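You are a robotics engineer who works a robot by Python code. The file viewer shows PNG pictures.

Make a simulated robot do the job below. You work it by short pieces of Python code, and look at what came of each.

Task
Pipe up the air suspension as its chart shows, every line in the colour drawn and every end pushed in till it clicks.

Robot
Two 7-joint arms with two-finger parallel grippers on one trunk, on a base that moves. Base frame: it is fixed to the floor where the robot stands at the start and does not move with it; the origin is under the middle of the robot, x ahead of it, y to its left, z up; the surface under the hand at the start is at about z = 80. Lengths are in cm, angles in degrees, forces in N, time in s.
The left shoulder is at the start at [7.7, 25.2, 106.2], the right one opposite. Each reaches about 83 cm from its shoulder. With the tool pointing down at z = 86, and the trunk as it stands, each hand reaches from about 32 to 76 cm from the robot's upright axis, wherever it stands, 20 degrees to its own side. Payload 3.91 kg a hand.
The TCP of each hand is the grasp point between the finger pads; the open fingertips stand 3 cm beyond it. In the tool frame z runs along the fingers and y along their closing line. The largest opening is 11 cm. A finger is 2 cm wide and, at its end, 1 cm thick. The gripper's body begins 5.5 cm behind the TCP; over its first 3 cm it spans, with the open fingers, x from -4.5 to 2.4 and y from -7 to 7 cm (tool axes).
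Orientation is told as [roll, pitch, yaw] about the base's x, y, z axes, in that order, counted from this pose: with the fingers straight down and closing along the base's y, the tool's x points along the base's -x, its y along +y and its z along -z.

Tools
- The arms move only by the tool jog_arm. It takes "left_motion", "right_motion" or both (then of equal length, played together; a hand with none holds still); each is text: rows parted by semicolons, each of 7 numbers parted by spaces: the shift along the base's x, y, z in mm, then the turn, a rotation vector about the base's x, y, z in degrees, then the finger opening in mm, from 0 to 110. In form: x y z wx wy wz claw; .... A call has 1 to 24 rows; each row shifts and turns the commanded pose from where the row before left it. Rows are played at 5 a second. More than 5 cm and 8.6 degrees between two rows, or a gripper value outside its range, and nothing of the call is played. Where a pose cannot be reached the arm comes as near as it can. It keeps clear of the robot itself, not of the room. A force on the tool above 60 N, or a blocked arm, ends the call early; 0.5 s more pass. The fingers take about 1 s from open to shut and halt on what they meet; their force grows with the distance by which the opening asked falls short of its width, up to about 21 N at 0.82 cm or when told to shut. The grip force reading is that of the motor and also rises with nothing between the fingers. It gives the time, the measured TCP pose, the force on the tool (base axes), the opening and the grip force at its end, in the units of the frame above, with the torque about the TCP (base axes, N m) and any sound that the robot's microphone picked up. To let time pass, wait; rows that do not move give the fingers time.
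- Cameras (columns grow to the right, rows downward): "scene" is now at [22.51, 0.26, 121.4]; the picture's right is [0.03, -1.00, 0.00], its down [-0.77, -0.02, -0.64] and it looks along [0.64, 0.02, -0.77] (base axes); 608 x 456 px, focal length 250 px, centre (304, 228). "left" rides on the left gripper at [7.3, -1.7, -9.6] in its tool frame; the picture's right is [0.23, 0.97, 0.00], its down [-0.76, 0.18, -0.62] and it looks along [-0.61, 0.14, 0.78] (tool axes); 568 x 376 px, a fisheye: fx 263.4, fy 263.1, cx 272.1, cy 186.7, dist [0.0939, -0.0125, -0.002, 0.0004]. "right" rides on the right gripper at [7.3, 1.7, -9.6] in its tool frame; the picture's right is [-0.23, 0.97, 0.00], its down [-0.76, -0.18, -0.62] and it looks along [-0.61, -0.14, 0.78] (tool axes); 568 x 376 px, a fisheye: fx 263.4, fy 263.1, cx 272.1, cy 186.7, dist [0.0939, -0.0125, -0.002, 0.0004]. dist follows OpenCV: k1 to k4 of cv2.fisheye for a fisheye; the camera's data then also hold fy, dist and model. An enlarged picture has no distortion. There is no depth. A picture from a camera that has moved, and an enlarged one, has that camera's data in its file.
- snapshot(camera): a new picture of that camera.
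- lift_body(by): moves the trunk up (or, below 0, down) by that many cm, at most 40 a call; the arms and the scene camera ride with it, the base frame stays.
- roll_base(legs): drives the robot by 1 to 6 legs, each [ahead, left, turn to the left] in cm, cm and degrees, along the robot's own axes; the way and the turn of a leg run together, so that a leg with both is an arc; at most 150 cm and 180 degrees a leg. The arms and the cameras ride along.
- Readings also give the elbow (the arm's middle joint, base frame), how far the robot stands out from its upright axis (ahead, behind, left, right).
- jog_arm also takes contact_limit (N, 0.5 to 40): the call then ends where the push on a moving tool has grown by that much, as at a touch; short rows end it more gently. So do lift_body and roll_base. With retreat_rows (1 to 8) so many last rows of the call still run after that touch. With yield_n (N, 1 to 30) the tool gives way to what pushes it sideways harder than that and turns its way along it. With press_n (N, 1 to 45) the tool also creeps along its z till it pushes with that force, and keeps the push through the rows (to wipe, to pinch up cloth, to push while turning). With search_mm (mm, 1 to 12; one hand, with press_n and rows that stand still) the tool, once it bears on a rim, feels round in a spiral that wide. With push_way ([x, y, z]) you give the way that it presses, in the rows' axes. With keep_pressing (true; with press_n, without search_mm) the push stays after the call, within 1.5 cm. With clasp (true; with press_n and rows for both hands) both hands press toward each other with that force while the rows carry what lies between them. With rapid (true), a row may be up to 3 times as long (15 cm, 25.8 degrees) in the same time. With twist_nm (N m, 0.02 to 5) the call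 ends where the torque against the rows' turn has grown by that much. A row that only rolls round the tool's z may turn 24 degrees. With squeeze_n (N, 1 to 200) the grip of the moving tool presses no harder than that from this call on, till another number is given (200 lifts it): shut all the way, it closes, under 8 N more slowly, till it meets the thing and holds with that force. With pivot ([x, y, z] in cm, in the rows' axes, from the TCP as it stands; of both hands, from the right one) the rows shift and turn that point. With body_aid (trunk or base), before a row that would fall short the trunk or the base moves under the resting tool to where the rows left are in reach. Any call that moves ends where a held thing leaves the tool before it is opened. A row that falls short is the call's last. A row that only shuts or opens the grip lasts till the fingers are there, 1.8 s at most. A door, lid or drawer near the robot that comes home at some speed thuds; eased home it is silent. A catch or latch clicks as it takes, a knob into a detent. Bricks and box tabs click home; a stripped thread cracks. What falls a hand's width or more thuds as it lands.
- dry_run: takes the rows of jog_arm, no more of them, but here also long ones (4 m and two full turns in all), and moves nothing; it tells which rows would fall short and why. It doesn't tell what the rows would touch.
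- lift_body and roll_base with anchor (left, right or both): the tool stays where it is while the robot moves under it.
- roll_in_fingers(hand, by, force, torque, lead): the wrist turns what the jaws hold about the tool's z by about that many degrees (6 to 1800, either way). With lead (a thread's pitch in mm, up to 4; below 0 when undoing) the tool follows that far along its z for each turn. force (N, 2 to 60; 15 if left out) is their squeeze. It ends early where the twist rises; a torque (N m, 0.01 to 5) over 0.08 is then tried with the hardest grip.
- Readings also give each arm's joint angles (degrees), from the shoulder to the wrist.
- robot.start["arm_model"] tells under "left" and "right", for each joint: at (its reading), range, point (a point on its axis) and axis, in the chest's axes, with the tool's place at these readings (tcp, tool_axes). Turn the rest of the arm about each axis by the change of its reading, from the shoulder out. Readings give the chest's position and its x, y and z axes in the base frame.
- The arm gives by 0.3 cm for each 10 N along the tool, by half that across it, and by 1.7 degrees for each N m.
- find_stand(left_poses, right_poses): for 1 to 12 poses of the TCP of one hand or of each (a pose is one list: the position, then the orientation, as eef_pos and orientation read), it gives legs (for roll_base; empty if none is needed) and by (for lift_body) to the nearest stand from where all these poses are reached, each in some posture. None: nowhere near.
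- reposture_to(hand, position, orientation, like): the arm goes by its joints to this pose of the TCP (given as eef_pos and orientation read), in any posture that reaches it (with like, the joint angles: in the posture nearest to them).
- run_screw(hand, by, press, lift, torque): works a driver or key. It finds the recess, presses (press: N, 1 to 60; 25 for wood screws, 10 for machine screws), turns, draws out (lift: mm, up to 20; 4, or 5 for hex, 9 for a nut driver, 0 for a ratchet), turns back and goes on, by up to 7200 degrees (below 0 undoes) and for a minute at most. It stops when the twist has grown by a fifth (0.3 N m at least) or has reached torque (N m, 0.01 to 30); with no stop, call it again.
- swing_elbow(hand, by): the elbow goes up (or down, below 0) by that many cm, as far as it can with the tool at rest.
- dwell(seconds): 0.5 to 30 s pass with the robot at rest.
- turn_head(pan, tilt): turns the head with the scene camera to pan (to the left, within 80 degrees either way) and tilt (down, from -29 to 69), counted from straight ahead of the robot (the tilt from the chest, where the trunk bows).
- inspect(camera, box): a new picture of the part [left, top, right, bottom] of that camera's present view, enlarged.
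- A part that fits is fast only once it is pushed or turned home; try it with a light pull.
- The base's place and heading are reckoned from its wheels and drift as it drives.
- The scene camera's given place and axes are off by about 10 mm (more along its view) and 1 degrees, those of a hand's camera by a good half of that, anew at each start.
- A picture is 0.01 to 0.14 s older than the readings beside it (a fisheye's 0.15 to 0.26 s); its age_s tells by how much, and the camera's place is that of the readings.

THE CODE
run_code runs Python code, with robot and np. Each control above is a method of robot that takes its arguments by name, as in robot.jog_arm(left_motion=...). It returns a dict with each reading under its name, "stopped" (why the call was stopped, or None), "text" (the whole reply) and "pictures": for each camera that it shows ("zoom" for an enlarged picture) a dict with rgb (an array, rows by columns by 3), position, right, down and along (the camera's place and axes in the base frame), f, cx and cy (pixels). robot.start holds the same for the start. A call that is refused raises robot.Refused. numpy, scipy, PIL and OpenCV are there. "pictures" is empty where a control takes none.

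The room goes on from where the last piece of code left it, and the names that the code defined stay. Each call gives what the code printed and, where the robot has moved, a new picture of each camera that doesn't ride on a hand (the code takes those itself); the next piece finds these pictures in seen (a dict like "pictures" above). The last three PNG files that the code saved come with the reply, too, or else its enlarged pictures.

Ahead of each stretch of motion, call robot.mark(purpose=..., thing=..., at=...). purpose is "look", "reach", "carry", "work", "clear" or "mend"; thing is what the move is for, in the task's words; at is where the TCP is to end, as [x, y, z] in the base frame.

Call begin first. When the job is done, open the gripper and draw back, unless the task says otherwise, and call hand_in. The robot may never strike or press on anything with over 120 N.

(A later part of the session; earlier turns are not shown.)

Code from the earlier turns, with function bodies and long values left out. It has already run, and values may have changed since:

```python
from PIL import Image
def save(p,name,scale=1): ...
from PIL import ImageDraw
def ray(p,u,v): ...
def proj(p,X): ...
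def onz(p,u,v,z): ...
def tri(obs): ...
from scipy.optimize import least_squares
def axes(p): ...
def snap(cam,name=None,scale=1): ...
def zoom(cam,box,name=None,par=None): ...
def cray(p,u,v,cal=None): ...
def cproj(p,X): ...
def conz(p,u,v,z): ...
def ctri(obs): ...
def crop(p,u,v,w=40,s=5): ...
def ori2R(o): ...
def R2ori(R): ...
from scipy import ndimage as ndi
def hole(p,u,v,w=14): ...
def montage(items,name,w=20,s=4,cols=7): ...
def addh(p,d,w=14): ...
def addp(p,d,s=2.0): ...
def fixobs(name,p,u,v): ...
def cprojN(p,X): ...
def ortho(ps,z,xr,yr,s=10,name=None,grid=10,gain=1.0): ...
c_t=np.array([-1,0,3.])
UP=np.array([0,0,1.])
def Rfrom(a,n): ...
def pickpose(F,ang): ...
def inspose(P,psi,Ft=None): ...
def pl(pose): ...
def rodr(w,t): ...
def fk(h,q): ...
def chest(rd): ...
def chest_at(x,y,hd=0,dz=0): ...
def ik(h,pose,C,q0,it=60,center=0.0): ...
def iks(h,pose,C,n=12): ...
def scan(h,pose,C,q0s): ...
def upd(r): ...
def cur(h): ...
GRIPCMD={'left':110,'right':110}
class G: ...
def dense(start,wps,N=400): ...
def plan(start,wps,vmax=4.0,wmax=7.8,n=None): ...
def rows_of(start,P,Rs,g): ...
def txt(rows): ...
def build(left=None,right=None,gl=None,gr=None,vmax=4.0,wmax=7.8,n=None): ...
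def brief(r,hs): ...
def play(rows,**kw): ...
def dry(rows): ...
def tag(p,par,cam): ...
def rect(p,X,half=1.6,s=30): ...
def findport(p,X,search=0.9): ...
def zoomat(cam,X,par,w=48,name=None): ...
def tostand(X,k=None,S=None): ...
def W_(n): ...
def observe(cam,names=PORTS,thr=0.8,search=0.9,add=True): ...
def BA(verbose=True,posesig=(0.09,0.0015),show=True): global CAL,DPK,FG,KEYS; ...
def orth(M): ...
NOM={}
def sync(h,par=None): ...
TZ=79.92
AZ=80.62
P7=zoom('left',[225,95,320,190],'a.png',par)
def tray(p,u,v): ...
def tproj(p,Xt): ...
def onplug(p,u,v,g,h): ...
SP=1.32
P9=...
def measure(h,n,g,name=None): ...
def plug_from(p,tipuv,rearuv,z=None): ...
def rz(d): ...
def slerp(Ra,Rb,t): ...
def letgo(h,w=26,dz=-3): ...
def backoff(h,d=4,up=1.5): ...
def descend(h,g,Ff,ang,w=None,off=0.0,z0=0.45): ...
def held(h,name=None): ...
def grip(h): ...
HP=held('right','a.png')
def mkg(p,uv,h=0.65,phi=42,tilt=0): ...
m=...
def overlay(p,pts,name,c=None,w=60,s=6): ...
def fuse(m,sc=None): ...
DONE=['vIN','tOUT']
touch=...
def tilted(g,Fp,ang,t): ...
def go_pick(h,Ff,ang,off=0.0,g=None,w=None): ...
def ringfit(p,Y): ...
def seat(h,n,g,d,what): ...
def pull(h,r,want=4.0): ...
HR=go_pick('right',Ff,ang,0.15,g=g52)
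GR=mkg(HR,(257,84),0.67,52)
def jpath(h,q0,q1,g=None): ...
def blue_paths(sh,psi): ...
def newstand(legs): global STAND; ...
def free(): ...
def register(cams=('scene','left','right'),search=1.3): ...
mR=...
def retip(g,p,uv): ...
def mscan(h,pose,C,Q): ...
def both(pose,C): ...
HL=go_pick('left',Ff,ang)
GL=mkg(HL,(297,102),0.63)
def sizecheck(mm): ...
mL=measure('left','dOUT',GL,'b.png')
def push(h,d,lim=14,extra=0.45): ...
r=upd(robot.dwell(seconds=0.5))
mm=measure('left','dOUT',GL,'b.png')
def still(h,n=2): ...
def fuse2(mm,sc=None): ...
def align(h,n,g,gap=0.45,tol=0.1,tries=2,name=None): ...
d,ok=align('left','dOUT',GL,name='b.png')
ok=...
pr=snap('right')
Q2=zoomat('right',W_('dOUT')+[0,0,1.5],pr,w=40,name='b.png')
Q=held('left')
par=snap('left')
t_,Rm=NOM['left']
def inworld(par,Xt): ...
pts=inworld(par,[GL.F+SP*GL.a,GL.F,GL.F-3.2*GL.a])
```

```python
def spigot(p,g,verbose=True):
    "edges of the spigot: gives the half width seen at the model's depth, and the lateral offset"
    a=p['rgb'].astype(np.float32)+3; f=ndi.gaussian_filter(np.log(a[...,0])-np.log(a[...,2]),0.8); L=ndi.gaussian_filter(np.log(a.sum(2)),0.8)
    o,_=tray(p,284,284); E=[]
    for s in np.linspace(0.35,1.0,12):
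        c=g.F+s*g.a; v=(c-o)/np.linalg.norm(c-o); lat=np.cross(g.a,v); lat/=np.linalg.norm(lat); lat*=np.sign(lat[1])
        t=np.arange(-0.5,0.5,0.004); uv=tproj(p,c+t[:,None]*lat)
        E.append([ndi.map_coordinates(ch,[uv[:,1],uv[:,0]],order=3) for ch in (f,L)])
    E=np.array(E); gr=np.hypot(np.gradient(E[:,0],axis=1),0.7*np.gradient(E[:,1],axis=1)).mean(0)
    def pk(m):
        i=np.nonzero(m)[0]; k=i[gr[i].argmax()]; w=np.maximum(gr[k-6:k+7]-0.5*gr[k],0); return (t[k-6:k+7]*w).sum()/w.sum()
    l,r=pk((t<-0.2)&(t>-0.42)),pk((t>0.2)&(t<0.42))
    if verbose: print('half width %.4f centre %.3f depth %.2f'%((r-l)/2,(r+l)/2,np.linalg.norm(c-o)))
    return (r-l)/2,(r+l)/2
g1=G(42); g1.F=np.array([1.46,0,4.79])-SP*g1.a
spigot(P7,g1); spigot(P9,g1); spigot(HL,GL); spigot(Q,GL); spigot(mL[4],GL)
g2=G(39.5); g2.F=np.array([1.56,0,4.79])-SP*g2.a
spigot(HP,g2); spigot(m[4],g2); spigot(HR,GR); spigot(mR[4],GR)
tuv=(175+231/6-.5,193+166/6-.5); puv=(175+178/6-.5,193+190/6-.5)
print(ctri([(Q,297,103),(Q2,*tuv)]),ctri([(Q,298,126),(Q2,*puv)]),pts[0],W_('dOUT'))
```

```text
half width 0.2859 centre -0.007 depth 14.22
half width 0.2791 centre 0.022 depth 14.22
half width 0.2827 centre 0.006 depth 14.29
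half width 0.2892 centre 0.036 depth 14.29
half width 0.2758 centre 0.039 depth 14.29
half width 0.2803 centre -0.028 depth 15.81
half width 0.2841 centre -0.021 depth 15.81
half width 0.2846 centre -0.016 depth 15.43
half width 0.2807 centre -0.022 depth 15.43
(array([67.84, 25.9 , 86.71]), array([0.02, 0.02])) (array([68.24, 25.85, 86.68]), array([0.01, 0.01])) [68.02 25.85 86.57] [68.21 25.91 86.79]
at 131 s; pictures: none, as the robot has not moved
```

```python
tw=np.array([67.84,25.9,86.71]); tt=Rm@(par['Rp'].T@(tw-par['op']))+t_; print(tt,GL.F+SP*GL.a,(tt-c_t)@GL.n); GL.F=tt-SP*GL.a
play({'left':[[0,0,2,0,0,0,0],[3.0,-0.4,0.5,0,0,0,0],[1.0,-0.1,0,0,0,0,0]]+still('left')})
mm=measure('left','dOUT',GL,'b.png'); print(fuse2(mm))
pr=snap('right'); Q2=zoomat('right',W_('dOUT')+[0,0,1.5],pr,w=40); overlay(Q2,[mm[0],W_('dOUT')],'a.png',w=50,s=6)
```

```text
[ 1.61 -0.04  4.68] [ 1.57 -0.02  4.91] 0.8174024184939632
t=132.1 stopped=None
 left pos [66.49, 26.6, 91.53] ori [0.2, -42.5, -20.0] F [0.3, 0.2, -1.1] T [-0.02, 0.03, 0.02] w 1.15 gf 21.1 q [133.8, 6.8, -100.8, 117.8, 54.2, -86.4, 105.9] el [66.33, 58.38, 112.37]
  >> left_mean force: [-0.11, 0.17, 0.01] | right_mean force: [-0.17, 0.3, -0.12] | left joints allow a turn about the tool's z of: [190.0, -100.0]
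score 0.78 tip [68.34 25.9  87.14] map [68.21 25.91 86.79] onz [68.43 25.86 86.79] nearest [68.26 25.9  86.89] axis [ 0.01  0.   -1.  ]
size cue -0.12 72 [-0.14  0.01 -0.22]
origin 160 180 scale 6
at 132 s; pictures: scene, b.png, a.png
```

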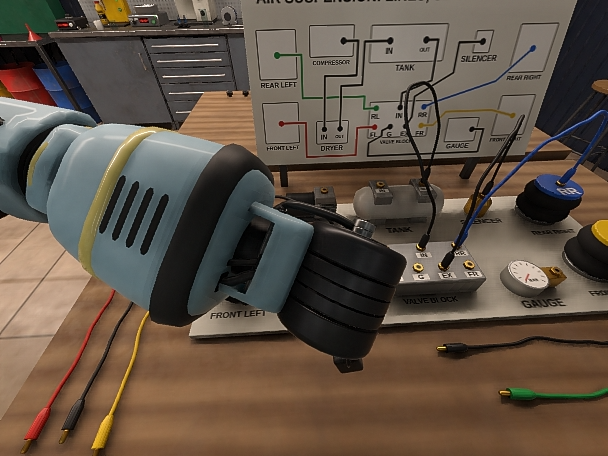

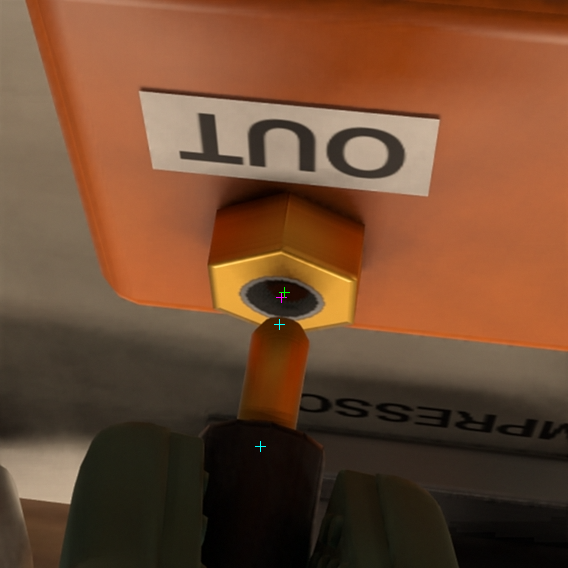

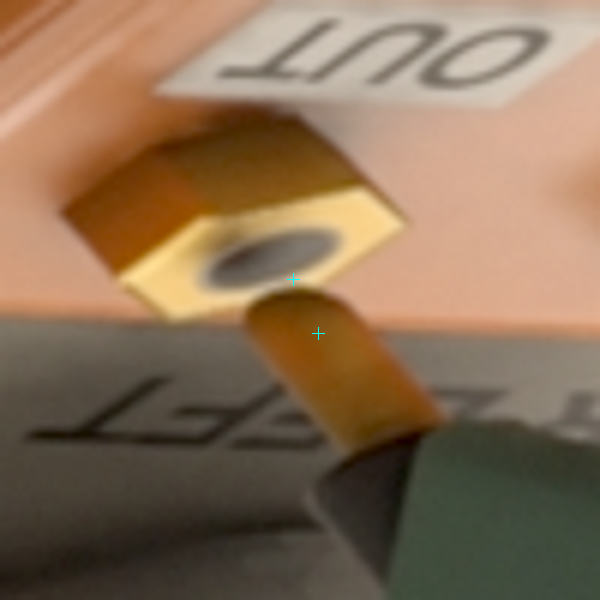

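```python
def press(h,d=None,n=13):
    if d is not None and np.hypot(*d[:2])>0.05: play({h:[[d[0]*10,d[1]*10,0,0,0,0,0]]})
    r=upd(robot.jog_arm(**{h+'_motion':txt(still(h,3))},press_n=n,search_mm=4,push_way=[0,0,-1])); brief(r,[h]); return r
def seat2(h,n,g,d,what):
    P_,R_=cur(h); robot.mark(purpose='work',thing=what,at=[round(float(x),1) for x in P_+d-UP*SP])
    r=press(h,d); ok='heard: snap' in r['text'] or 'heard: click' in r['text']
    P_,R_=cur(h); print('front-port',P_+R_@g.F-W_(n))
    if ok:
        r=pull(h,r); P_,R_=cur(h); print('front-port',P_+R_@g.F-W_(n))
        ok=r[h+'_mean force'][2]<-2.0
        if ok: DONE.append(n)
    print(n,'HOLDS' if ok else 'NOT CONFIRMED'); return ok
ok=seat2('left','dOUT',GL,np.array([-0.08,0.01,-0.25]),'black line into dryer OUT'); held('left','a.png');
```

```text
t=132.5 stopped=None
 left pos [66.42, 26.66, 91.56] ori [0.2, -42.5, -20.0] F [0.5, -0.6, -0.7] T [0.02, 0.0, 0.01] w 1.15 gf 20.7 q [133.8, 6.8, -100.8, 118.0, 54.2, -86.5, 106.0] el [66.33, 58.38, 112.37]
  >> left joints allow a turn about the tool's z of: [190.0, -100.0]
t=137.7 stopped=stopped in row 3 (left hand): it sank and bears again, or is held from two sides; the commanded pose is now the measured one
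 left pos [66.13, 26.58, 89.84] ori [1.0, -46.7, -20.3] F [-3.1, 0.0, 0.0] T [-0.04, 0.07, 0.0] w 1.15 gf 21.2 q [131.7, 5.3, -104.0, 119.4, 47.0, -88.7, 110.0] el [66.52, 57.66, 111.31]
  >> left_mean force: [-0.41, 0.58, 6.93] | right_mean force: [-0.04, 0.04, -0.03] | left joints allow a turn about the tool's z of: [150.0, -140.0] | the left tool went since the first touch: [-0.19, 0.05, -0.93] | heard: snap | stopped in row 3 (left hand): it sank and bears again, or is held from two sides; the commanded pose is now the measured one
front-port [-0.01 -0.07 -0.02]
t=138.8 stopped=None
 left pos [66.16, 26.57, 89.87] ori [1.0, -46.4, -20.3] F [-1.3, -0.7, -9.8] T [0.04, 0.27, -0.03] w 1.15 gf 20.6 q [131.7, 5.4, -103.7, 119.4, 47.4, -88.7, 109.7] el [66.52, 57.66, 111.31]
  >> left_mean force: [-1.05, -0.28, -8.86] | right_mean force: [0.44, -0.11, 0.33] | left joints allow a turn about the tool's z of: [150.0, -140.0]
front-port [ 0.   -0.07  0.  ]
dOUT HOLDS
at 139 s; pictures: scene, a.png
```

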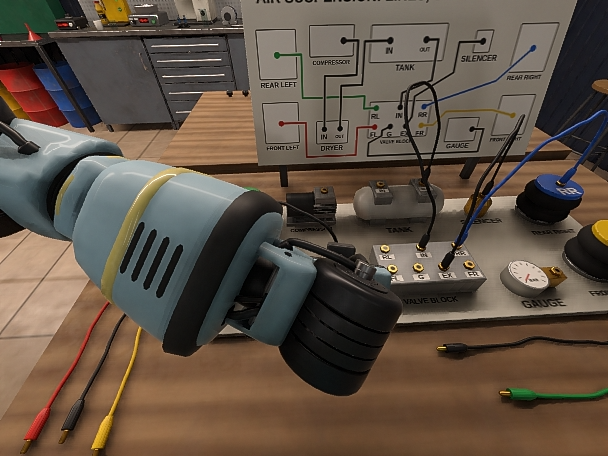

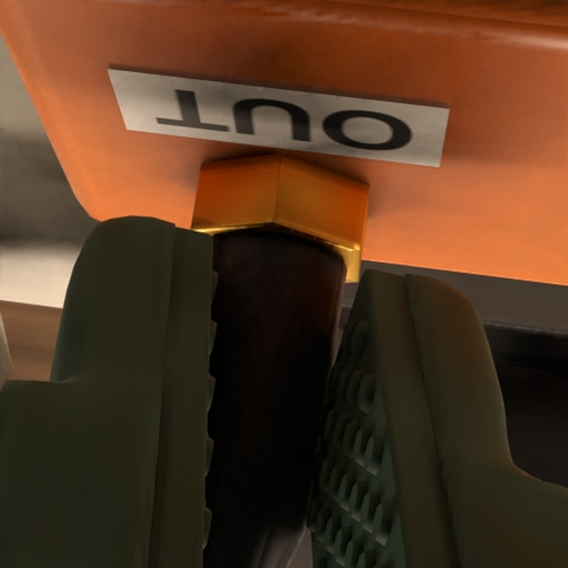

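```python
robot.mark(purpose='clear',thing='black line at dryer OUT',at=pl(backoff('left'))[:3]); letgo('left',w=27,dz=-3)
bl=backoff('left',4,2)
gf=G(48,h=0.62,d=1.8); hovF=gf.pick([100,51.5,AZ],20,6); print(pl(hovF))
wl=[bl,(np.array([61,48,101.]),ori2R([0,-22,-50])),(np.array([76,64,100.]),ori2R([0,0,-98]))]
dry(build(left=wl+[(np.array([92,56,97.]),ori2R([0,28,-145])),hovF,gf.pick([100,51.5,AZ],20)]))
rows=build(left=wl)
if dry(rows):
    robot.mark(purpose='reach',thing='black line, far end',at=pl(gf.pick([100,51.5,AZ],20))[:3]); play(rows)
    ps=snap('scene'); E1=zoomat('scene',[99,51,AZ],ps,w=50,name='b.png'); snap('left','c.png',1.5)
```

```text
t=139.6 stopped=None
 left pos [66.13, 26.67, 89.84] ori [1.2, -46.9, -20.5] F [0.2, 0.4, 0.0] T [0.03, -0.02, 0.04] w 2.63 gf 0.0 q [131.7, 5.5, -103.9, 119.7, 46.9, -89.0, 110.0] el [66.52, 57.66, 111.31]
  >> left joints allow a turn about the tool's z of: [150.0, -140.0]
[97.12, 50.45, 88.9, 0.0, 42.0, -160.0]
dry 27 rows: every row is in reach
dry 16 rows: every row is in reach
t=143.4 stopped=None
 left pos [76.02, 64.06, 99.79] ori [-0.2, -0.2, -97.8] F [-1.3, -0.6, -1.0] T [0.0, -0.02, -0.03] w 2.63 gf 0.1 q [135.2, 60.4, -84.4, 104.4, 100.9, -104.5, -42.0] el [56.84, 86.95, 110.66]
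  >> left joints allow a turn about the tool's z of: [130.0, -210.0]
at 143 s; pictures: scene, b.png, c.png
```

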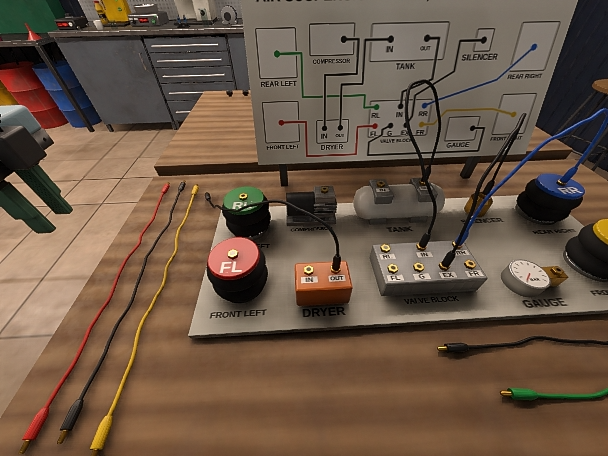

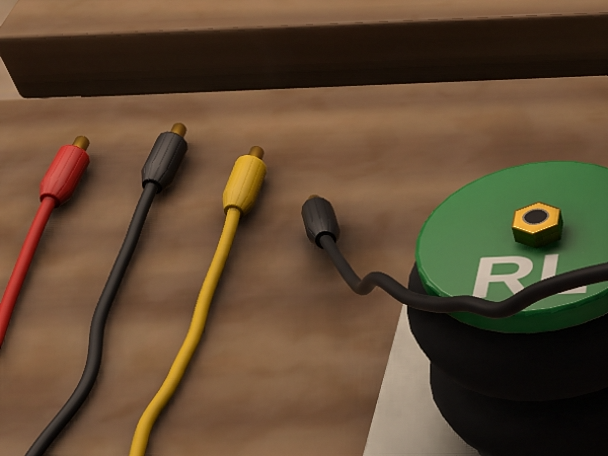

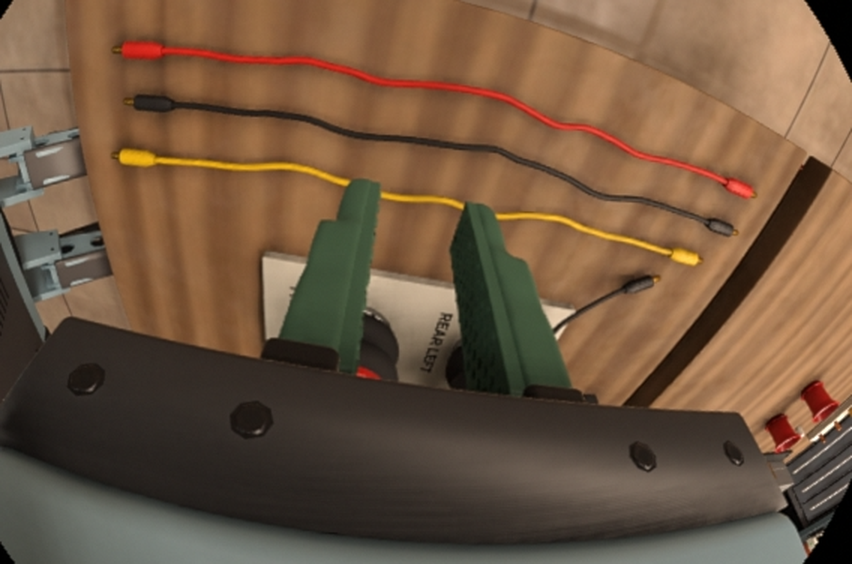

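```python
r=upd(robot.dwell(seconds=0.5))
par=snap('left'); E2=zoom('left',[385,145,480,240],'a.png',par)
ps=snap('scene'); E1=zoom('scene',[165,170,245,230],'b.png',ps)
```

```text
at 144 s; pictures: scene, a.png, b.png
```

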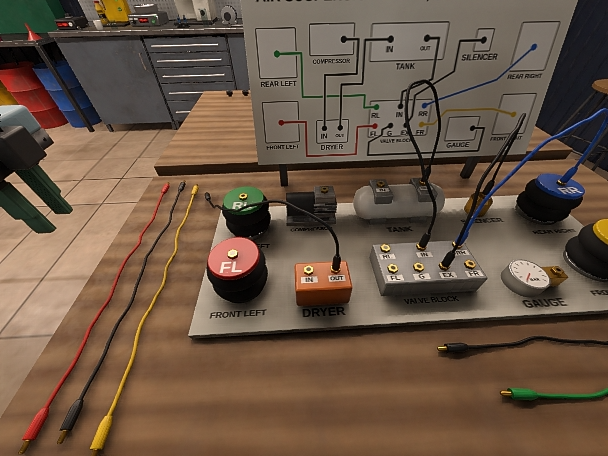

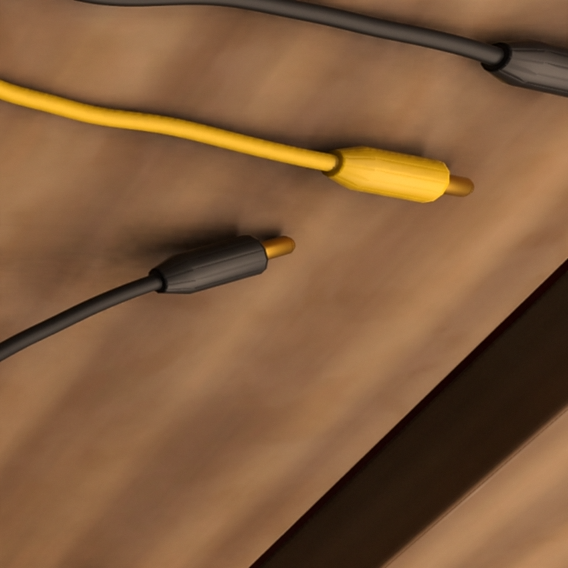

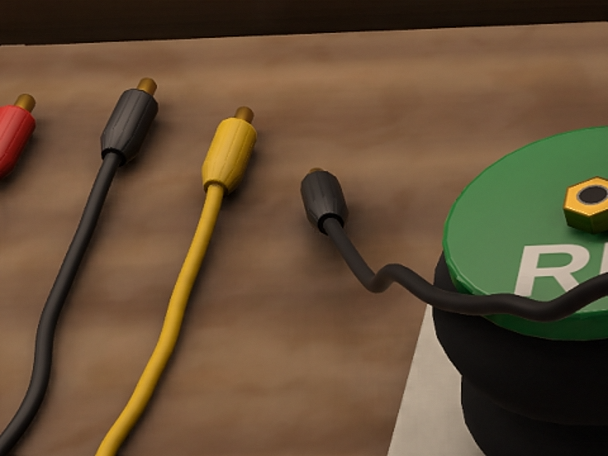

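```python
T_=ctri([(E2,292,244),(E1,317,175)]); B_=ctri([(E2,158,279),(E1,331,222)]); print(T_,B_)
Ty=ctri([(E2,470,187),(E1,245,112)]); By=ctri([(E2,333,163),(E1,215,187)]); print(Ty,By,np.linalg.norm(Ty[0]-By[0]))
a=T_[0]-B_[0]; print(np.linalg.norm(a)); a/=np.linalg.norm(a); print('heading',np.degrees(np.arctan2(a[1],a[0])),'tilt',np.degrees(np.arcsin(-a[2])))
def handpts(pose,w=2.7):
    "sample points of gripper body, camera and wrist (with radius)"
    P_,R_=pose; pts=[]
    for x in (-4.5,2.4):
        for y in np.linspace(-7,7,8):
            for z in (-5.5,-8.5,-11.5): pts.append((P_+R_@[x,y,z],0.0))
    for z in (-13,-16,-19): pts.append((P_+R_@[0,0,z],5.0 if z>-18 else 6.0))
    for y in (-1.7,1.7): pts.append((P_+R_@[7.8,y,-10.2],2.4))
    return pts
def springgap(pose):
    out={}
    for n in ('sFL','sRL','sFR','sRR'):
        c=W_(n); out[n]=round(min(np.hypot(max(np.hypot(*(p-c)[:2])-4.7,0),max(p[2]-89.4,0))-r for p,r in handpts(pose)),1)
    out['table']=round(min(p[2]-r for p,r in handpts(pose))-TZ,1); return out
def pick3(g,Fp,a,dn=0):
    R=g.R(a,UP); return np.array(Fp,float)-R@g.F+dn*(R@g.n),R
Ff=T_[0]-SP*a
for phi in (35,42,48): print(phi,springgap(pick3(G(phi,h=0.8,d=1.7),Ff,a)),pl(pick3(G(phi,h=0.8,d=1.7),Ff,a)))
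```

```text
(array([101.75,  50.97,  80.21]), array([0.07, 0.07])) (array([97.55, 49.88, 81.21]), array([0.03, 0.03]))
(array([105.58,  53.73,  80.5 ]), array([0.06, 0.06])) (array([101.09,  54.17,  80.59]), array([0., 0.])) 4.511484335931409
4.452933530135962
heading 14.55571742297134 tilt 12.94999777303002
35 {'sFL': np.float64(6.3), 'sRL': np.float64(-0.2), 'sFR': np.float64(62.3), 'sRR': np.float64(60.9), 'table': np.float64(4.2)} [97.5, 49.87, 83.0, -0.0, 42.05, -165.44]
42 {'sFL': np.float64(9.0), 'sRL': np.float64(0.6), 'sFR': np.float64(63.6), 'sRR': np.float64(61.3), 'table': np.float64(5.1)} [97.85, 49.96, 83.13, 0.0, 35.05, -165.44]
48 {'sFL': np.float64(11.2), 'sRL': np.float64(1.5), 'sFR': np.float64(64.3), 'sRR': np.float64(61.8), 'table': np.float64(5.9)} [98.17, 50.04, 83.21, 0.0, 29.05, -165.44]
at 144 s; pictures: none, as the robot has not moved
```

```python
gf=G(48,h=0.92,d=1.8); aK=a.copy()
tg=pick3(gf,Ff,aK); hovF=(tg[0]+UP*5+np.array([0,0.5,0]),tg[1])
PL_,RL_=cur('left')
wl=[(np.array([91,57,96.]),slerp(RL_,tg[1],0.7)),hovF]
rows=build(left=wl); rows['left']+=still('left')
if dry(build(left=wl+[tg])):
    play(rows); par=sync('left'); P1=zoomat('left',Ff-0.8*aK,par,w=60,name='a.png')
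```

```text
dry 13 rows: every row is in reach
t=146.5 stopped=None
 left pos [98.18, 50.27, 88.26] ori [0.0, 29.0, -165.5] F [-0.2, 0.7, 0.3] T [0.01, -0.04, 0.02] w 2.63 gf 0.0 q [122.7, 25.4, -94.1, 64.1, 65.3, -74.4, -112.4] el [66.59, 68.9, 106.45]
  >> left_mean force: [0.04, 0.02, 0.16] | right_mean force: [0.39, 0.04, -0.19] | left joints allow a turn about the tool's z of: [60.0, -340.0]
at 147 s; pictures: scene, a.png
```

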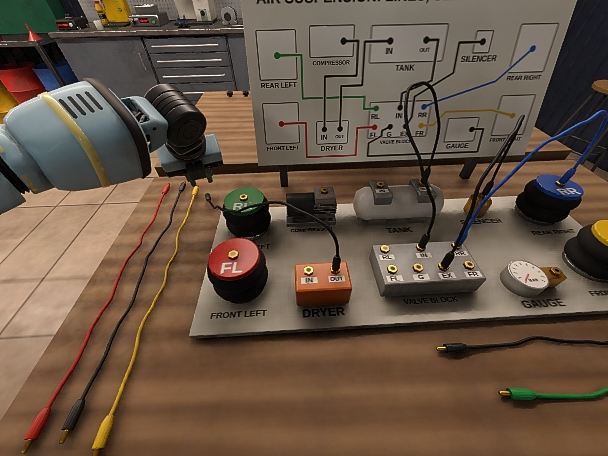

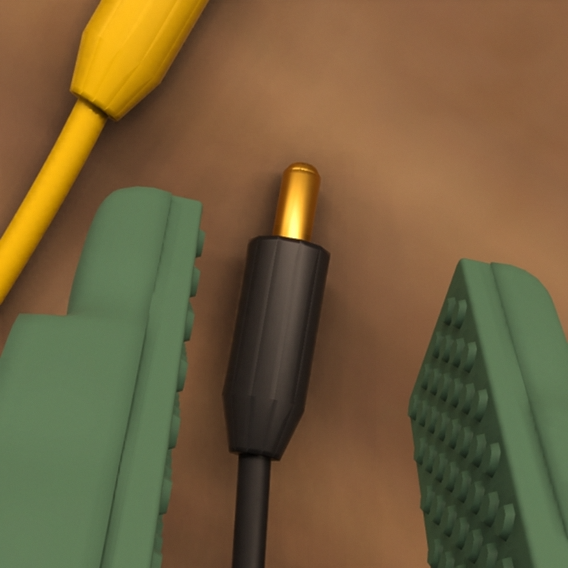

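```python
T3=ctri([(E2,292,244),(E1,317,175),(P1,303,164)]); B3=ctri([(E2,158,279),(E1,331,222),(P1,255,455)]); print(T3,B3)
Tp=conz(P1,303,164,T3[0][2]); Bp=conz(P1,255,455,B3[0][2]); aK=(Tp-Bp); print(np.linalg.norm(aK)); aK/=np.linalg.norm(aK); Ff=Tp-SP*aK; print(Ff,aK)
tg=pick3(gf,Ff,aK); print('corner',tg[0]+tg[1]@c_t)
dz=80.42-(tg[0]+tg[1]@c_t)[2]
rows=build(left=[(tg[0]+UP*(dz+2),tg[1]),(tg[0]+UP*dz,tg[1])],vmax=2.5)
play(rows); z=touch('left'); held('left','b.png')
if z<80.25:
    grip('left'); upd(robot.dwell(seconds=0.5)); HL=held('left','a.png'); ps=snap('scene'); zoomat('scene',Ff,ps,name='c.png')
```

```text
(array([101.72,  50.99,  80.23]), array([0.07, 0.06, 0.03])) (array([97.46, 49.89, 81.27]), array([0.05, 0.05, 0.04]))
4.557529875184724
[100.47  50.69  80.53] [ 0.94  0.25 -0.23]
corner [98.57 50.19 80.04]
t=147.7 stopped=None
 left pos [97.94, 50.3, 83.49] ori [0.0, 29.0, -165.4] F [-0.1, 0.4, 1.1] T [0.05, 0.0, 0.0] w 2.63 gf 0.0 q [118.9, 25.1, -96.4, 63.9, 63.2, -70.0, -109.6] el [66.92, 69.03, 104.48]
  >> left joints allow a turn about the tool's z of: [60.0, -340.0]
t=149.3 stopped=stopped in row 6 (left hand): the force on the tool changed by as much as was asked; the commanded pose now lies on the row's line, as far along as the tool got
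 left pos [97.93, 50.17, 83.09] ori [0.1, 29.0, -165.4] F [0.1, -0.1, 0.7] T [0.06, 0.03, -0.01] w 2.63 gf 0.2 q [118.5, 25.0, -96.4, 63.7, 62.9, -69.8, -109.6] el [66.54, 68.86, 104.02]
  >> left joints allow a turn about the tool's z of: [60.0, -340.0] | stopped in row 6 (left hand): the force on the tool changed by as much as was asked; the commanded pose now lies on the row's line, as far along as the tool got
corner [98.49 50.31 79.98]
t=150.0 stopped=None
 left pos [97.95, 50.03, 83.06] ori [0.1, 29.3, -165.5] F [1.0, 0.0, 2.4] T [-0.02, -0.06, -0.03] w 1.17 gf 20.8 q [118.5, 24.9, -96.4, 63.5, 62.8, -69.7, -109.6] el [66.64, 68.67, 104.19]
  >> left joints allow a turn about the tool's z of: [60.0, -340.0]
corner [98.53 50.17 79.95]
at 151 s; pictures: scene, b.png, a.png, c.png
```

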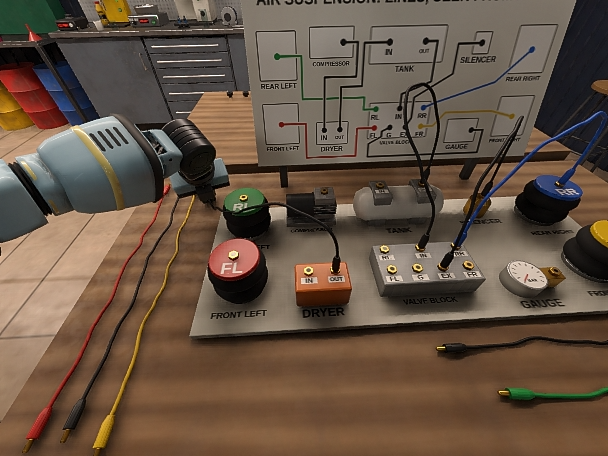

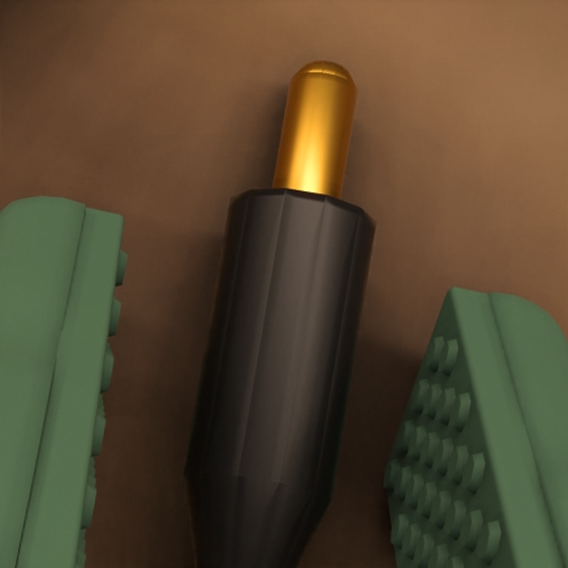

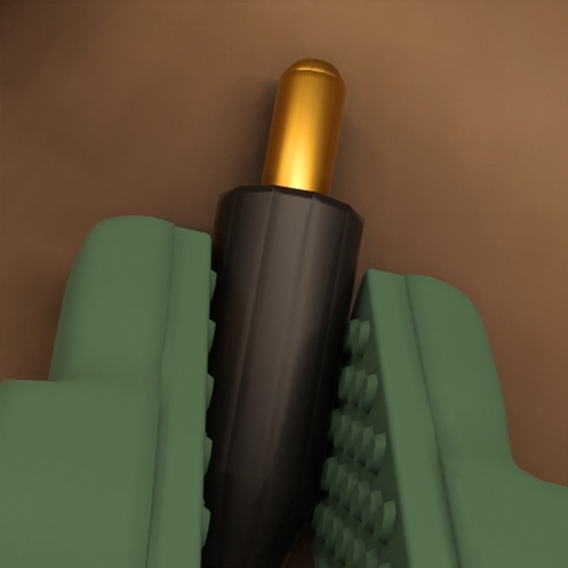

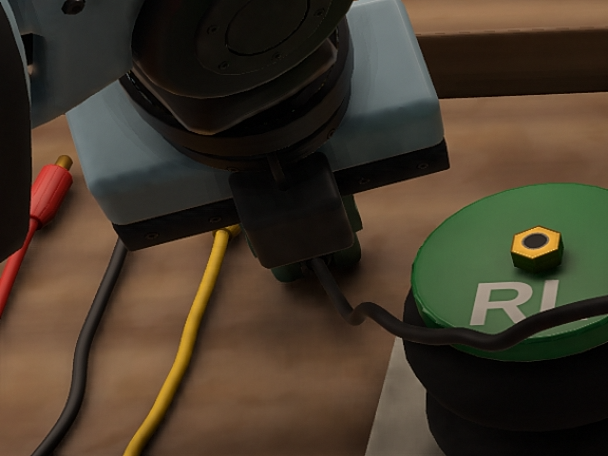

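```python
GL=mkg(HL,(315,61),0.98,48)
PL_,RL_=cur('left')
for psi in (-80,-70,-60):
    preL=GL.ins(W_('tIN'),psi,SP+1.0)
    wl=[(PL_+[-1.5,0.5,6],slerp(RL_,preL[1],0.1)),(np.array([90,45,99.]),slerp(RL_,preL[1],0.5)),(np.array([86,29,101.]),slerp(RL_,preL[1],0.88)),(preL[0]+[-0.3,2.5,2.5],preL[1]),preL]
    if dry(build(left=wl+[GL.ins(W_('tIN'),psi,-0.8)])): break
else: raise Exception('none')
print(psi)
rows=build(left=wl); rows['left']+=still('left')
robot.mark(purpose='carry',thing='black line to tank IN',at=pl(GL.ins(W_('tIN'),psi))[:3])
play(rows)
mL=measure('left','tIN',GL,'b.png'); print(fuse2(mL))
ps=snap('scene'); P10=zoomat('scene',W_('tIN')+[0,0,2],ps,w=40,name='c.png'); overlay(P10,[mL[0],mL[0]+UP*SP,W_('tIN')],'a.png',w=60,s=5)
```

```text
tip tool [ 2.1  -0.01  4.48] along 3.29
dry 19 rows: every row is in reach
-80
t=154.6 stopped=None
 left pos [84.67, 14.04, 95.46] ori [0.4, -47.9, -80.2] F [1.5, -0.2, 0.3] T [0.0, 0.01, -0.02] w 1.17 gf 20.5 q [115.8, -1.4, -73.1, 53.8, 90.0, -54.2, -20.8] el [65.57, 53.79, 103.89]
  >> left_mean force: [-0.07, 0.0, -0.54] | right_mean force: [0.35, -0.2, -0.43] | left joints allow a turn about the tool's z of: [150.0, -190.0]
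score 0.88 tip [84.97 12.08 90.89] map [84.97 12.02 89.78] onz [84.95 11.92 89.78] nearest [84.93 11.99 89.81] axis [ 0.  0. -1.]
size cue 0.19 72 [-0.01 -0.17 -1.12]
origin 243 196 scale 5
at 155 s; pictures: scene, b.png, c.png, a.png
```

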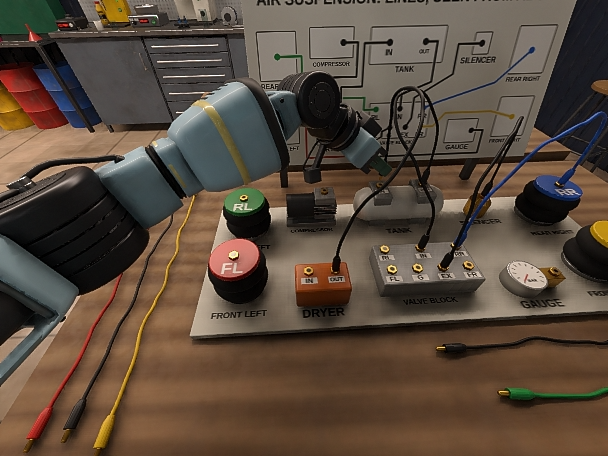

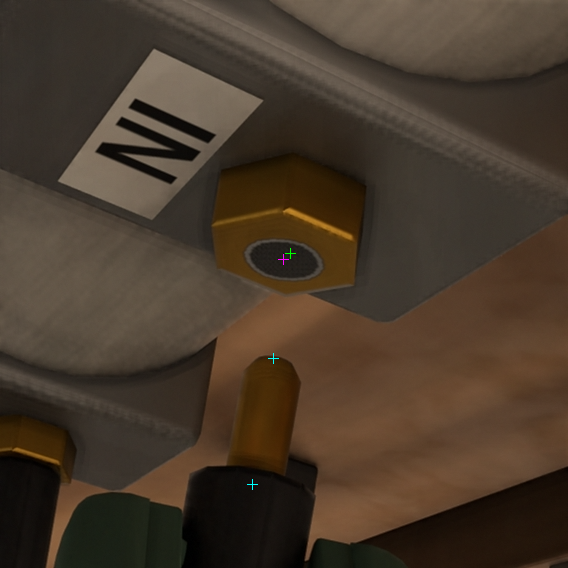

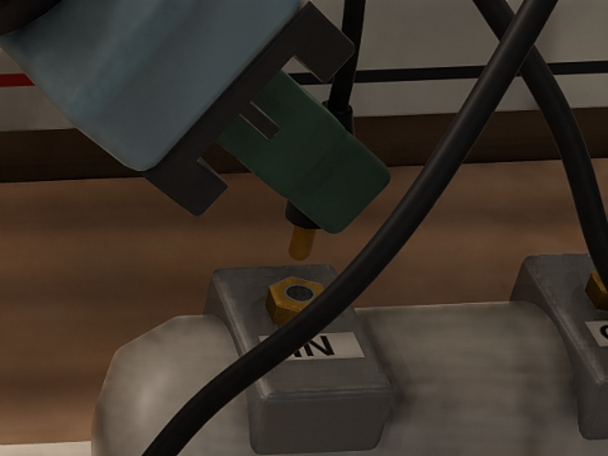

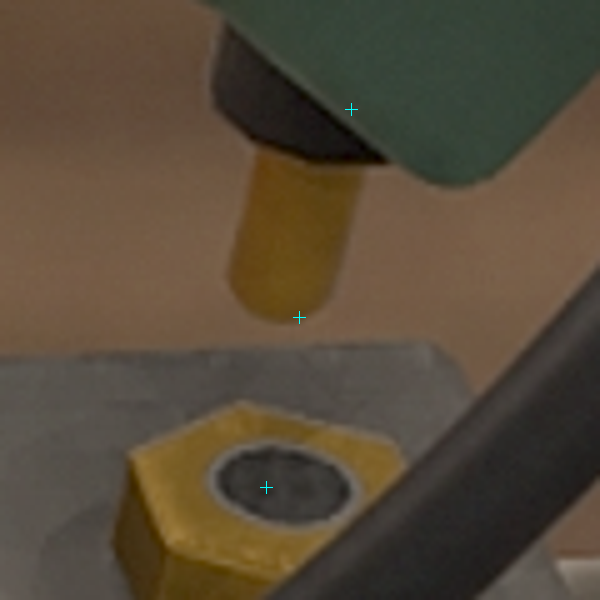

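```python
def fuse3(mm,g,side):
    "two-view fix of port minus tip; also corrects the tip's depth in the hand"
    tipw,X,Y,Yn,p,uv=mm; o,d=cray(p,*uv); dt=(tipw-o)/np.linalg.norm(tipw-o); ps,uvp,uvt=side
    def res(x):
        dh,dd,Pp,ds=x[:3],x[3],X+x[4:7],x[7:10]; T=tipw+dh+dt*dd
        r=[dh/0.1,[dd/0.15],x[4:7]/0.06,ds/0.15,np.cross(Pp-(o+dh),d)/0.015]
        for Q_,w in ((Pp,uvp),(T,uvt)):
            o2,d2=cray(ps,*w); r.append(np.cross(Q_-(o2+ds),d2)/0.025)
        return np.concatenate(r)
    x=least_squares(res,np.zeros(10)).x
    ot,_=tray(p,284,284); t=g.F+SP*g.a; g.F=g.F+x[3]*(t-ot)/np.linalg.norm(t-ot); print('tip depth change',round(x[3],2))
    return X+x[4:7]-(tipw+x[:3]+dt*x[3])
def push(h,d,lim=13,extra=0.45):
    gap=-d[2]; first=max(gap-0.45,0); rows=[]
    if np.hypot(*d[:2])>0.04 or first>0.1: rows=[[d[0]*10*f,d[1]*10*f,-first*10/3,0,0,0,0] for f in (0.6,0.4,0.0)]
    else: first=0
    rest=(gap-first+SP+0.1+extra)*10; n=int(np.ceil(rest/2.3)); rows+=[[0,0,-rest/n,0,0,0,0]]*n
    return play({h:rows},contact_limit=lim)
def seat(h,n,g,d,what):
    P_,R_=cur(h); robot.mark(purpose='work',thing=what,at=[round(float(x),1) for x in P_+d-UP*SP])
    r=push(h,d); ok='heard: snap' in r['text'] or 'heard: click' in r['text']
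    P_,R_=cur(h); print('front-port',P_+R_@g.F-W_(n))
    if ok:
        r=pull(h,r); P_,R_=cur(h); print('front-port',P_+R_@g.F-W_(n))
        ok=r[h+'_mean force'][2]<-2.0
        if ok: DONE.append(n)
    print(n,'HOLDS' if ok else 'NOT CONFIRMED'); return ok
d=fuse3(mL,GL,(P10,(299.6,292.6),(298.0,258.0))); print(d)
ok=seat('left','tIN',GL,d,'black line into tank IN'); held('left','a.png');
```

```text
tip depth change -0.15
[ 0.03 -0.3  -1.18]
t=157.9 stopped=None
 left pos [84.67, 13.84, 92.87] ori [0.8, -48.6, -80.6] F [1.7, -1.8, 9.3] T [-0.23, -0.06, 0.02] w 1.17 gf 20.9 q [112.8, -1.5, -73.3, 53.7, 88.5, -51.7, -22.1] el [65.59, 53.69, 102.03]
  >> left joints allow a turn about the tool's z of: [150.0, -190.0] | heard: snap
front-port [ 0.03  0.03 -0.07]
t=159.3 stopped=None
 left pos [84.67, 13.8, 93.21] ori [0.4, -47.3, -80.3] F [0.8, -0.9, -8.7] T [0.19, 0.03, -0.01] w 1.17 gf 20.9 q [113.6, -2.1, -73.2, 53.0, 88.5, -53.2, -21.6] el [65.63, 53.29, 102.63]
  >> left_mean force: [1.08, -0.34, -8.56] | right_mean force: [0.43, 0.56, 0.35] | left joints allow a turn about the tool's z of: [150.0, -190.0]
front-port [0.   0.06 0.23]
tIN HOLDS
at 159 s; pictures: scene, a.png
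```

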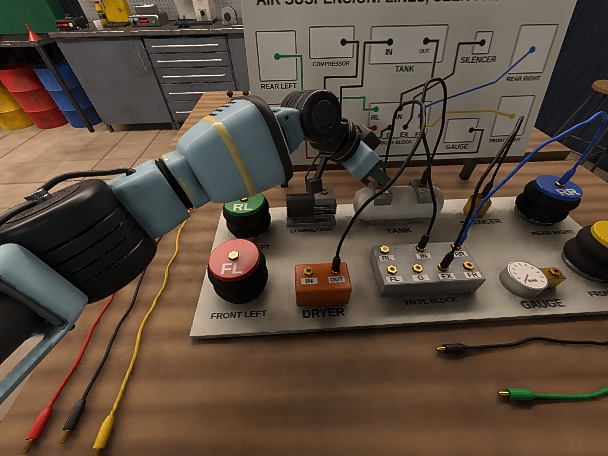

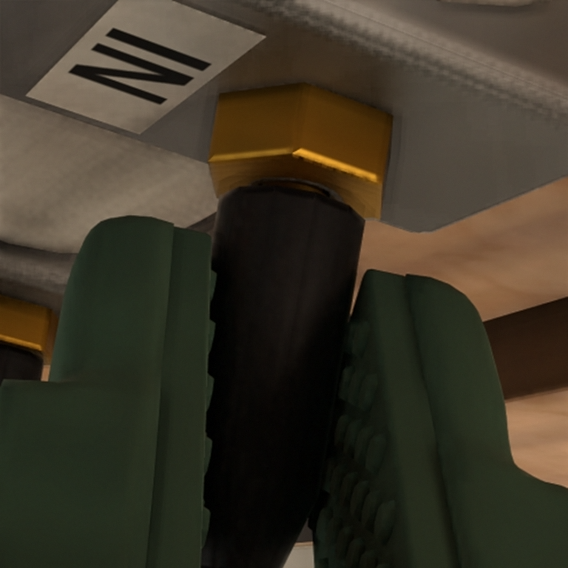

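```python
robot.mark(purpose='work',thing='black line into tank IN',at=pl(GL.ins(W_('tIN'),psi))[:3])
r=play({'left':[[0,0,-2.5,0,0,0,0]]*2+still('left')}); P_,R_=cur('left'); print('front-port',P_+R_@GL.F-W_('tIN')); held('left','a.png')
r=play({'left':[[0,0,-2.3,0,0,0,0]]*3+still('left')}); P_,R_=cur('left'); print('front-port',P_+R_@GL.F-W_('tIN')); held('left','b.png');
```

```text
t=160.1 stopped=None
 left pos [84.66, 13.84, 93.23] ori [0.4, -48.0, -80.4] F [-0.9, 1.9, 2.2] T [0.06, 0.01, -0.01] w 1.17 gf 20.9 q [113.3, -2.0, -72.9, 53.1, 88.4, -52.7, -22.0] el [65.48, 53.57, 102.38]
  >> left_mean force: [0.01, 1.61, 1.52] | right_mean force: [0.39, -0.47, -0.19] | left joints allow a turn about the tool's z of: [150.0, -190.0]
front-port [-0.    0.06  0.27]
t=161.2 stopped=None
 left pos [84.59, 13.82, 92.95] ori [0.6, -48.7, -80.6] F [-0.9, 1.4, 9.0] T [-0.09, -0.04, 0.02] w 1.17 gf 21.3 q [113.8, -1.4, -74.6, 53.7, 90.0, -51.1, -22.0] el [65.67, 53.66, 102.13]
  >> left_mean force: [0.33, 1.51, 8.52] | right_mean force: [-0.15, 0.27, 0.0] | left joints allow a turn about the tool's z of: [150.0, -190.0]
front-port [-0.06  0.    0.02]
at 161 s; pictures: scene, a.png, b.png
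```

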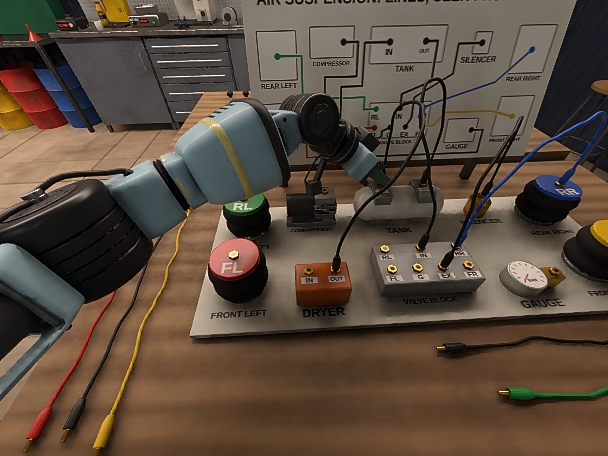

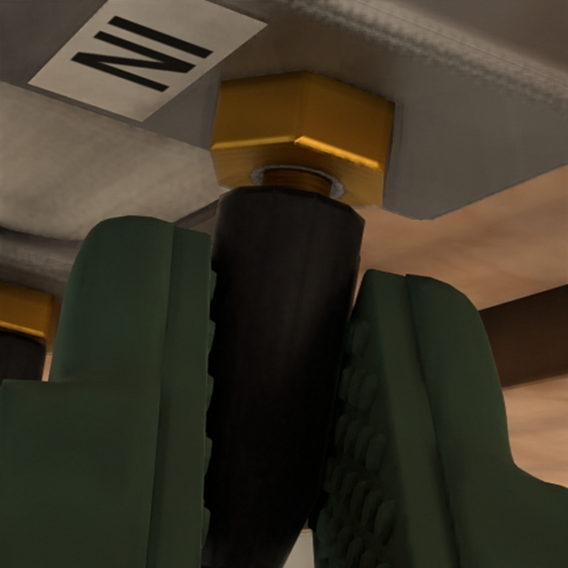

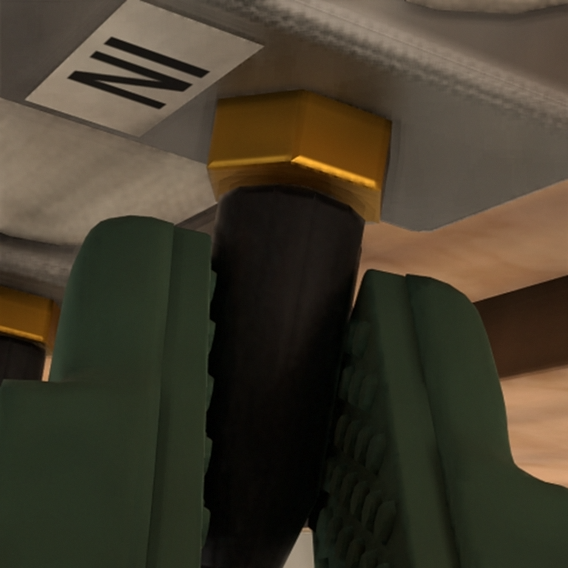

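```python
for i in range(2):
    r=play({'left':[[0,0,-1.5,0,0,0,0]]*2+still('left',3)}); P_,R_=cur('left'); print('front-port',P_+R_@GL.F-W_('tIN')); held('left','ab'[i]+'.png')
    if r['left_mean force'][2]>15: break
```

```text
t=162.3 stopped=None
 left pos [84.64, 13.85, 92.92] ori [0.9, -48.7, -80.6] F [1.8, 1.3, 12.6] T [-0.12, -0.03, 0.04] w 1.17 gf 20.5 q [113.6, -1.3, -74.6, 53.8, 89.9, -50.9, -22.1] el [65.58, 53.78, 102.33]
  >> left_mean force: [0.8, 1.55, 12.84] | right_mean force: [0.15, 0.14, -0.31] | left joints allow a turn about the tool's z of: [150.0, -190.0]
front-port [ 0.01  0.04 -0.01]
t=163.4 stopped=None
 left pos [84.64, 13.86, 92.9] ori [0.8, -49.1, -80.7] F [0.6, 2.1, 16.9] T [-0.2, -0.05, 0.04] w 1.17 gf 21.1 q [113.4, -1.2, -74.5, 54.0, 89.7, -50.6, -22.1] el [65.82, 54.01, 102.22]
  >> left_mean force: [0.7, 1.95, 17.5] | right_mean force: [0.09, 0.01, -0.19] | left joints allow a turn about the tool's z of: [150.0, -190.0]
front-port [-0.    0.02 -0.02]
at 163 s; pictures: scene, a.png, b.png
```

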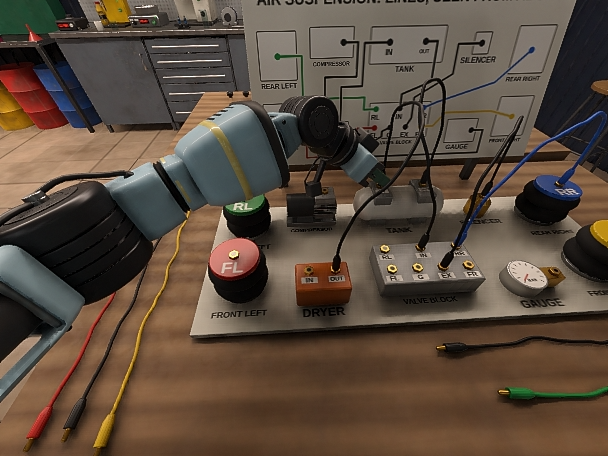

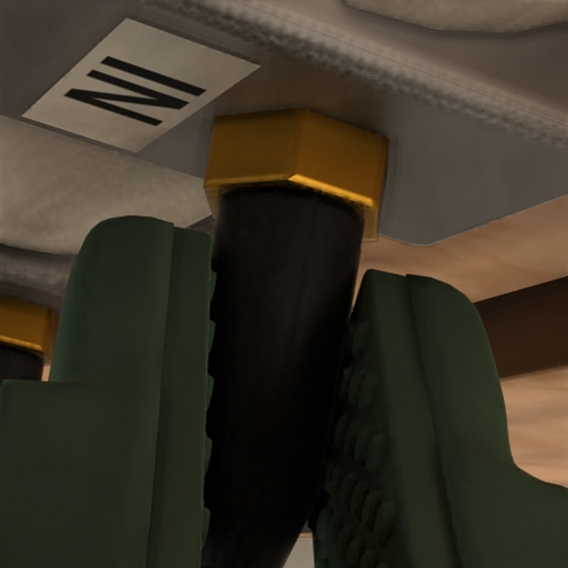

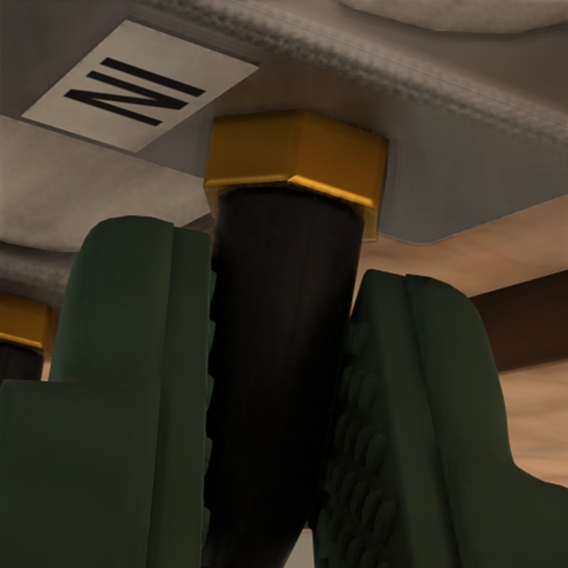

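```python
def pull(h,r,want=3.2):
    F=r.get(h+'_mean force',r[h+'_wrist_force'])[2]
    if F>2:
        up=F*0.55; r=play({h:[[0,0,up/2,0,0,0,0]]*2+still(h)}); F=r[h+'_mean force'][2]
    for i in range(3):
        if F<-2.0: break
        r=play({h:[[0,0,(F+want)/2.3,0,0,0,0]]+still(h)}); F=r[h+'_mean force'][2]
    return r
r=pull('left',r); P_,R_=cur('left'); print('front-port',P_+R_@GL.F-W_('tIN')); held('left','a.png')
ps=snap('scene'); it=[]
for n in DONE:
    p=zoomat('scene',W_(n)+[0,0,1],ps,w=30); it.append((n,p,*cprojN(p,W_(n)[None])[0]))
def montage2(items,name,w=50,s=3,cols=4,gam=0.6):
    n=len(items); rows=(n+cols-1)//cols; W=2*w*s; M=Image.new('RGB',(W*min(cols,n),W*rows))
    for i,(lab,p,u,v) in enumerate(items):
        a=(255*(p['rgb']/255.)**gam).astype(np.uint8); u0,v0=int(round(u)),int(round(v))
        c=Image.fromarray(a).crop((u0-w,v0-w,u0+w,v0+w)).resize((W,W),Image.BICUBIC); ImageDraw.Draw(c).text((2,2),lab,fill=(0,255,255)); M.paste(c,((i%cols)*W,(i//cols)*W))
    M.save(name)
montage2(it,'b.png')
```

```text
t=164.3 stopped=None
 left pos [84.67, 13.82, 92.92] ori [0.6, -48.4, -80.5] F [-0.2, -0.8, 2.3] T [-0.09, -0.02, 0.0] w 1.17 gf 21.0 q [113.7, -1.5, -74.4, 53.5, 89.8, -51.5, -22.1] el [65.93, 53.7, 102.49]
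  >> left_mean force: [0.15, -0.61, 3.23] | right_mean force: [0.12, -0.09, 0.25] | left joints allow a turn about the tool's z of: [150.0, -190.0]
t=165.0 stopped=None
 left pos [84.66, 13.8, 92.93] ori [0.6, -48.0, -80.4] F [2.9, -1.6, 0.0] T [-0.05, -0.08, 0.0] w 1.17 gf 21.2 q [113.8, -1.6, -74.5, 53.5, 89.6, -51.7, -21.7] el [65.78, 53.76, 102.28]
  >> left_mean force: [2.24, -0.98, -0.4] | right_mean force: [-0.08, -0.03, 0.31] | left joints allow a turn about the tool's z of: [150.0, -190.0]
t=165.7 stopped=None
 left pos [84.75, 13.65, 92.78] ori [0.4, -47.8, -80.4] F [0.7, -0.4, -0.8] T [0.03, -0.01, 0.02] w 1.17 gf 21.1 q [113.9, -1.8, -74.4, 53.1, 89.8, -52.0, -22.0] el [65.53, 53.65, 102.29]
  >> left_mean force: [0.5, -0.24, -0.51] | right_mean force: [0.0, 0.23, -0.21] | left joints allow a turn about the tool's z of: [150.0, -190.0]
t=166.4 stopped=None
 left pos [84.76, 13.65, 92.78] ori [0.3, -47.7, -80.3] F [0.2, 0.4, -3.3] T [0.02, 0.05, 0.01] w 1.17 gf 20.5 q [114.0, -1.9, -74.4, 52.9, 89.8, -52.2, -22.0] el [65.53, 53.65, 102.29]
  >> left_mean force: [-0.36, 0.34, -2.49] | right_mean force: [-0.35, 0.18, -0.39] | left joints allow a turn about the tool's z of: [150.0, -190.0]
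front-port [ 0.09 -0.11 -0.18]
at 166 s; pictures: scene, a.png, b.png
```

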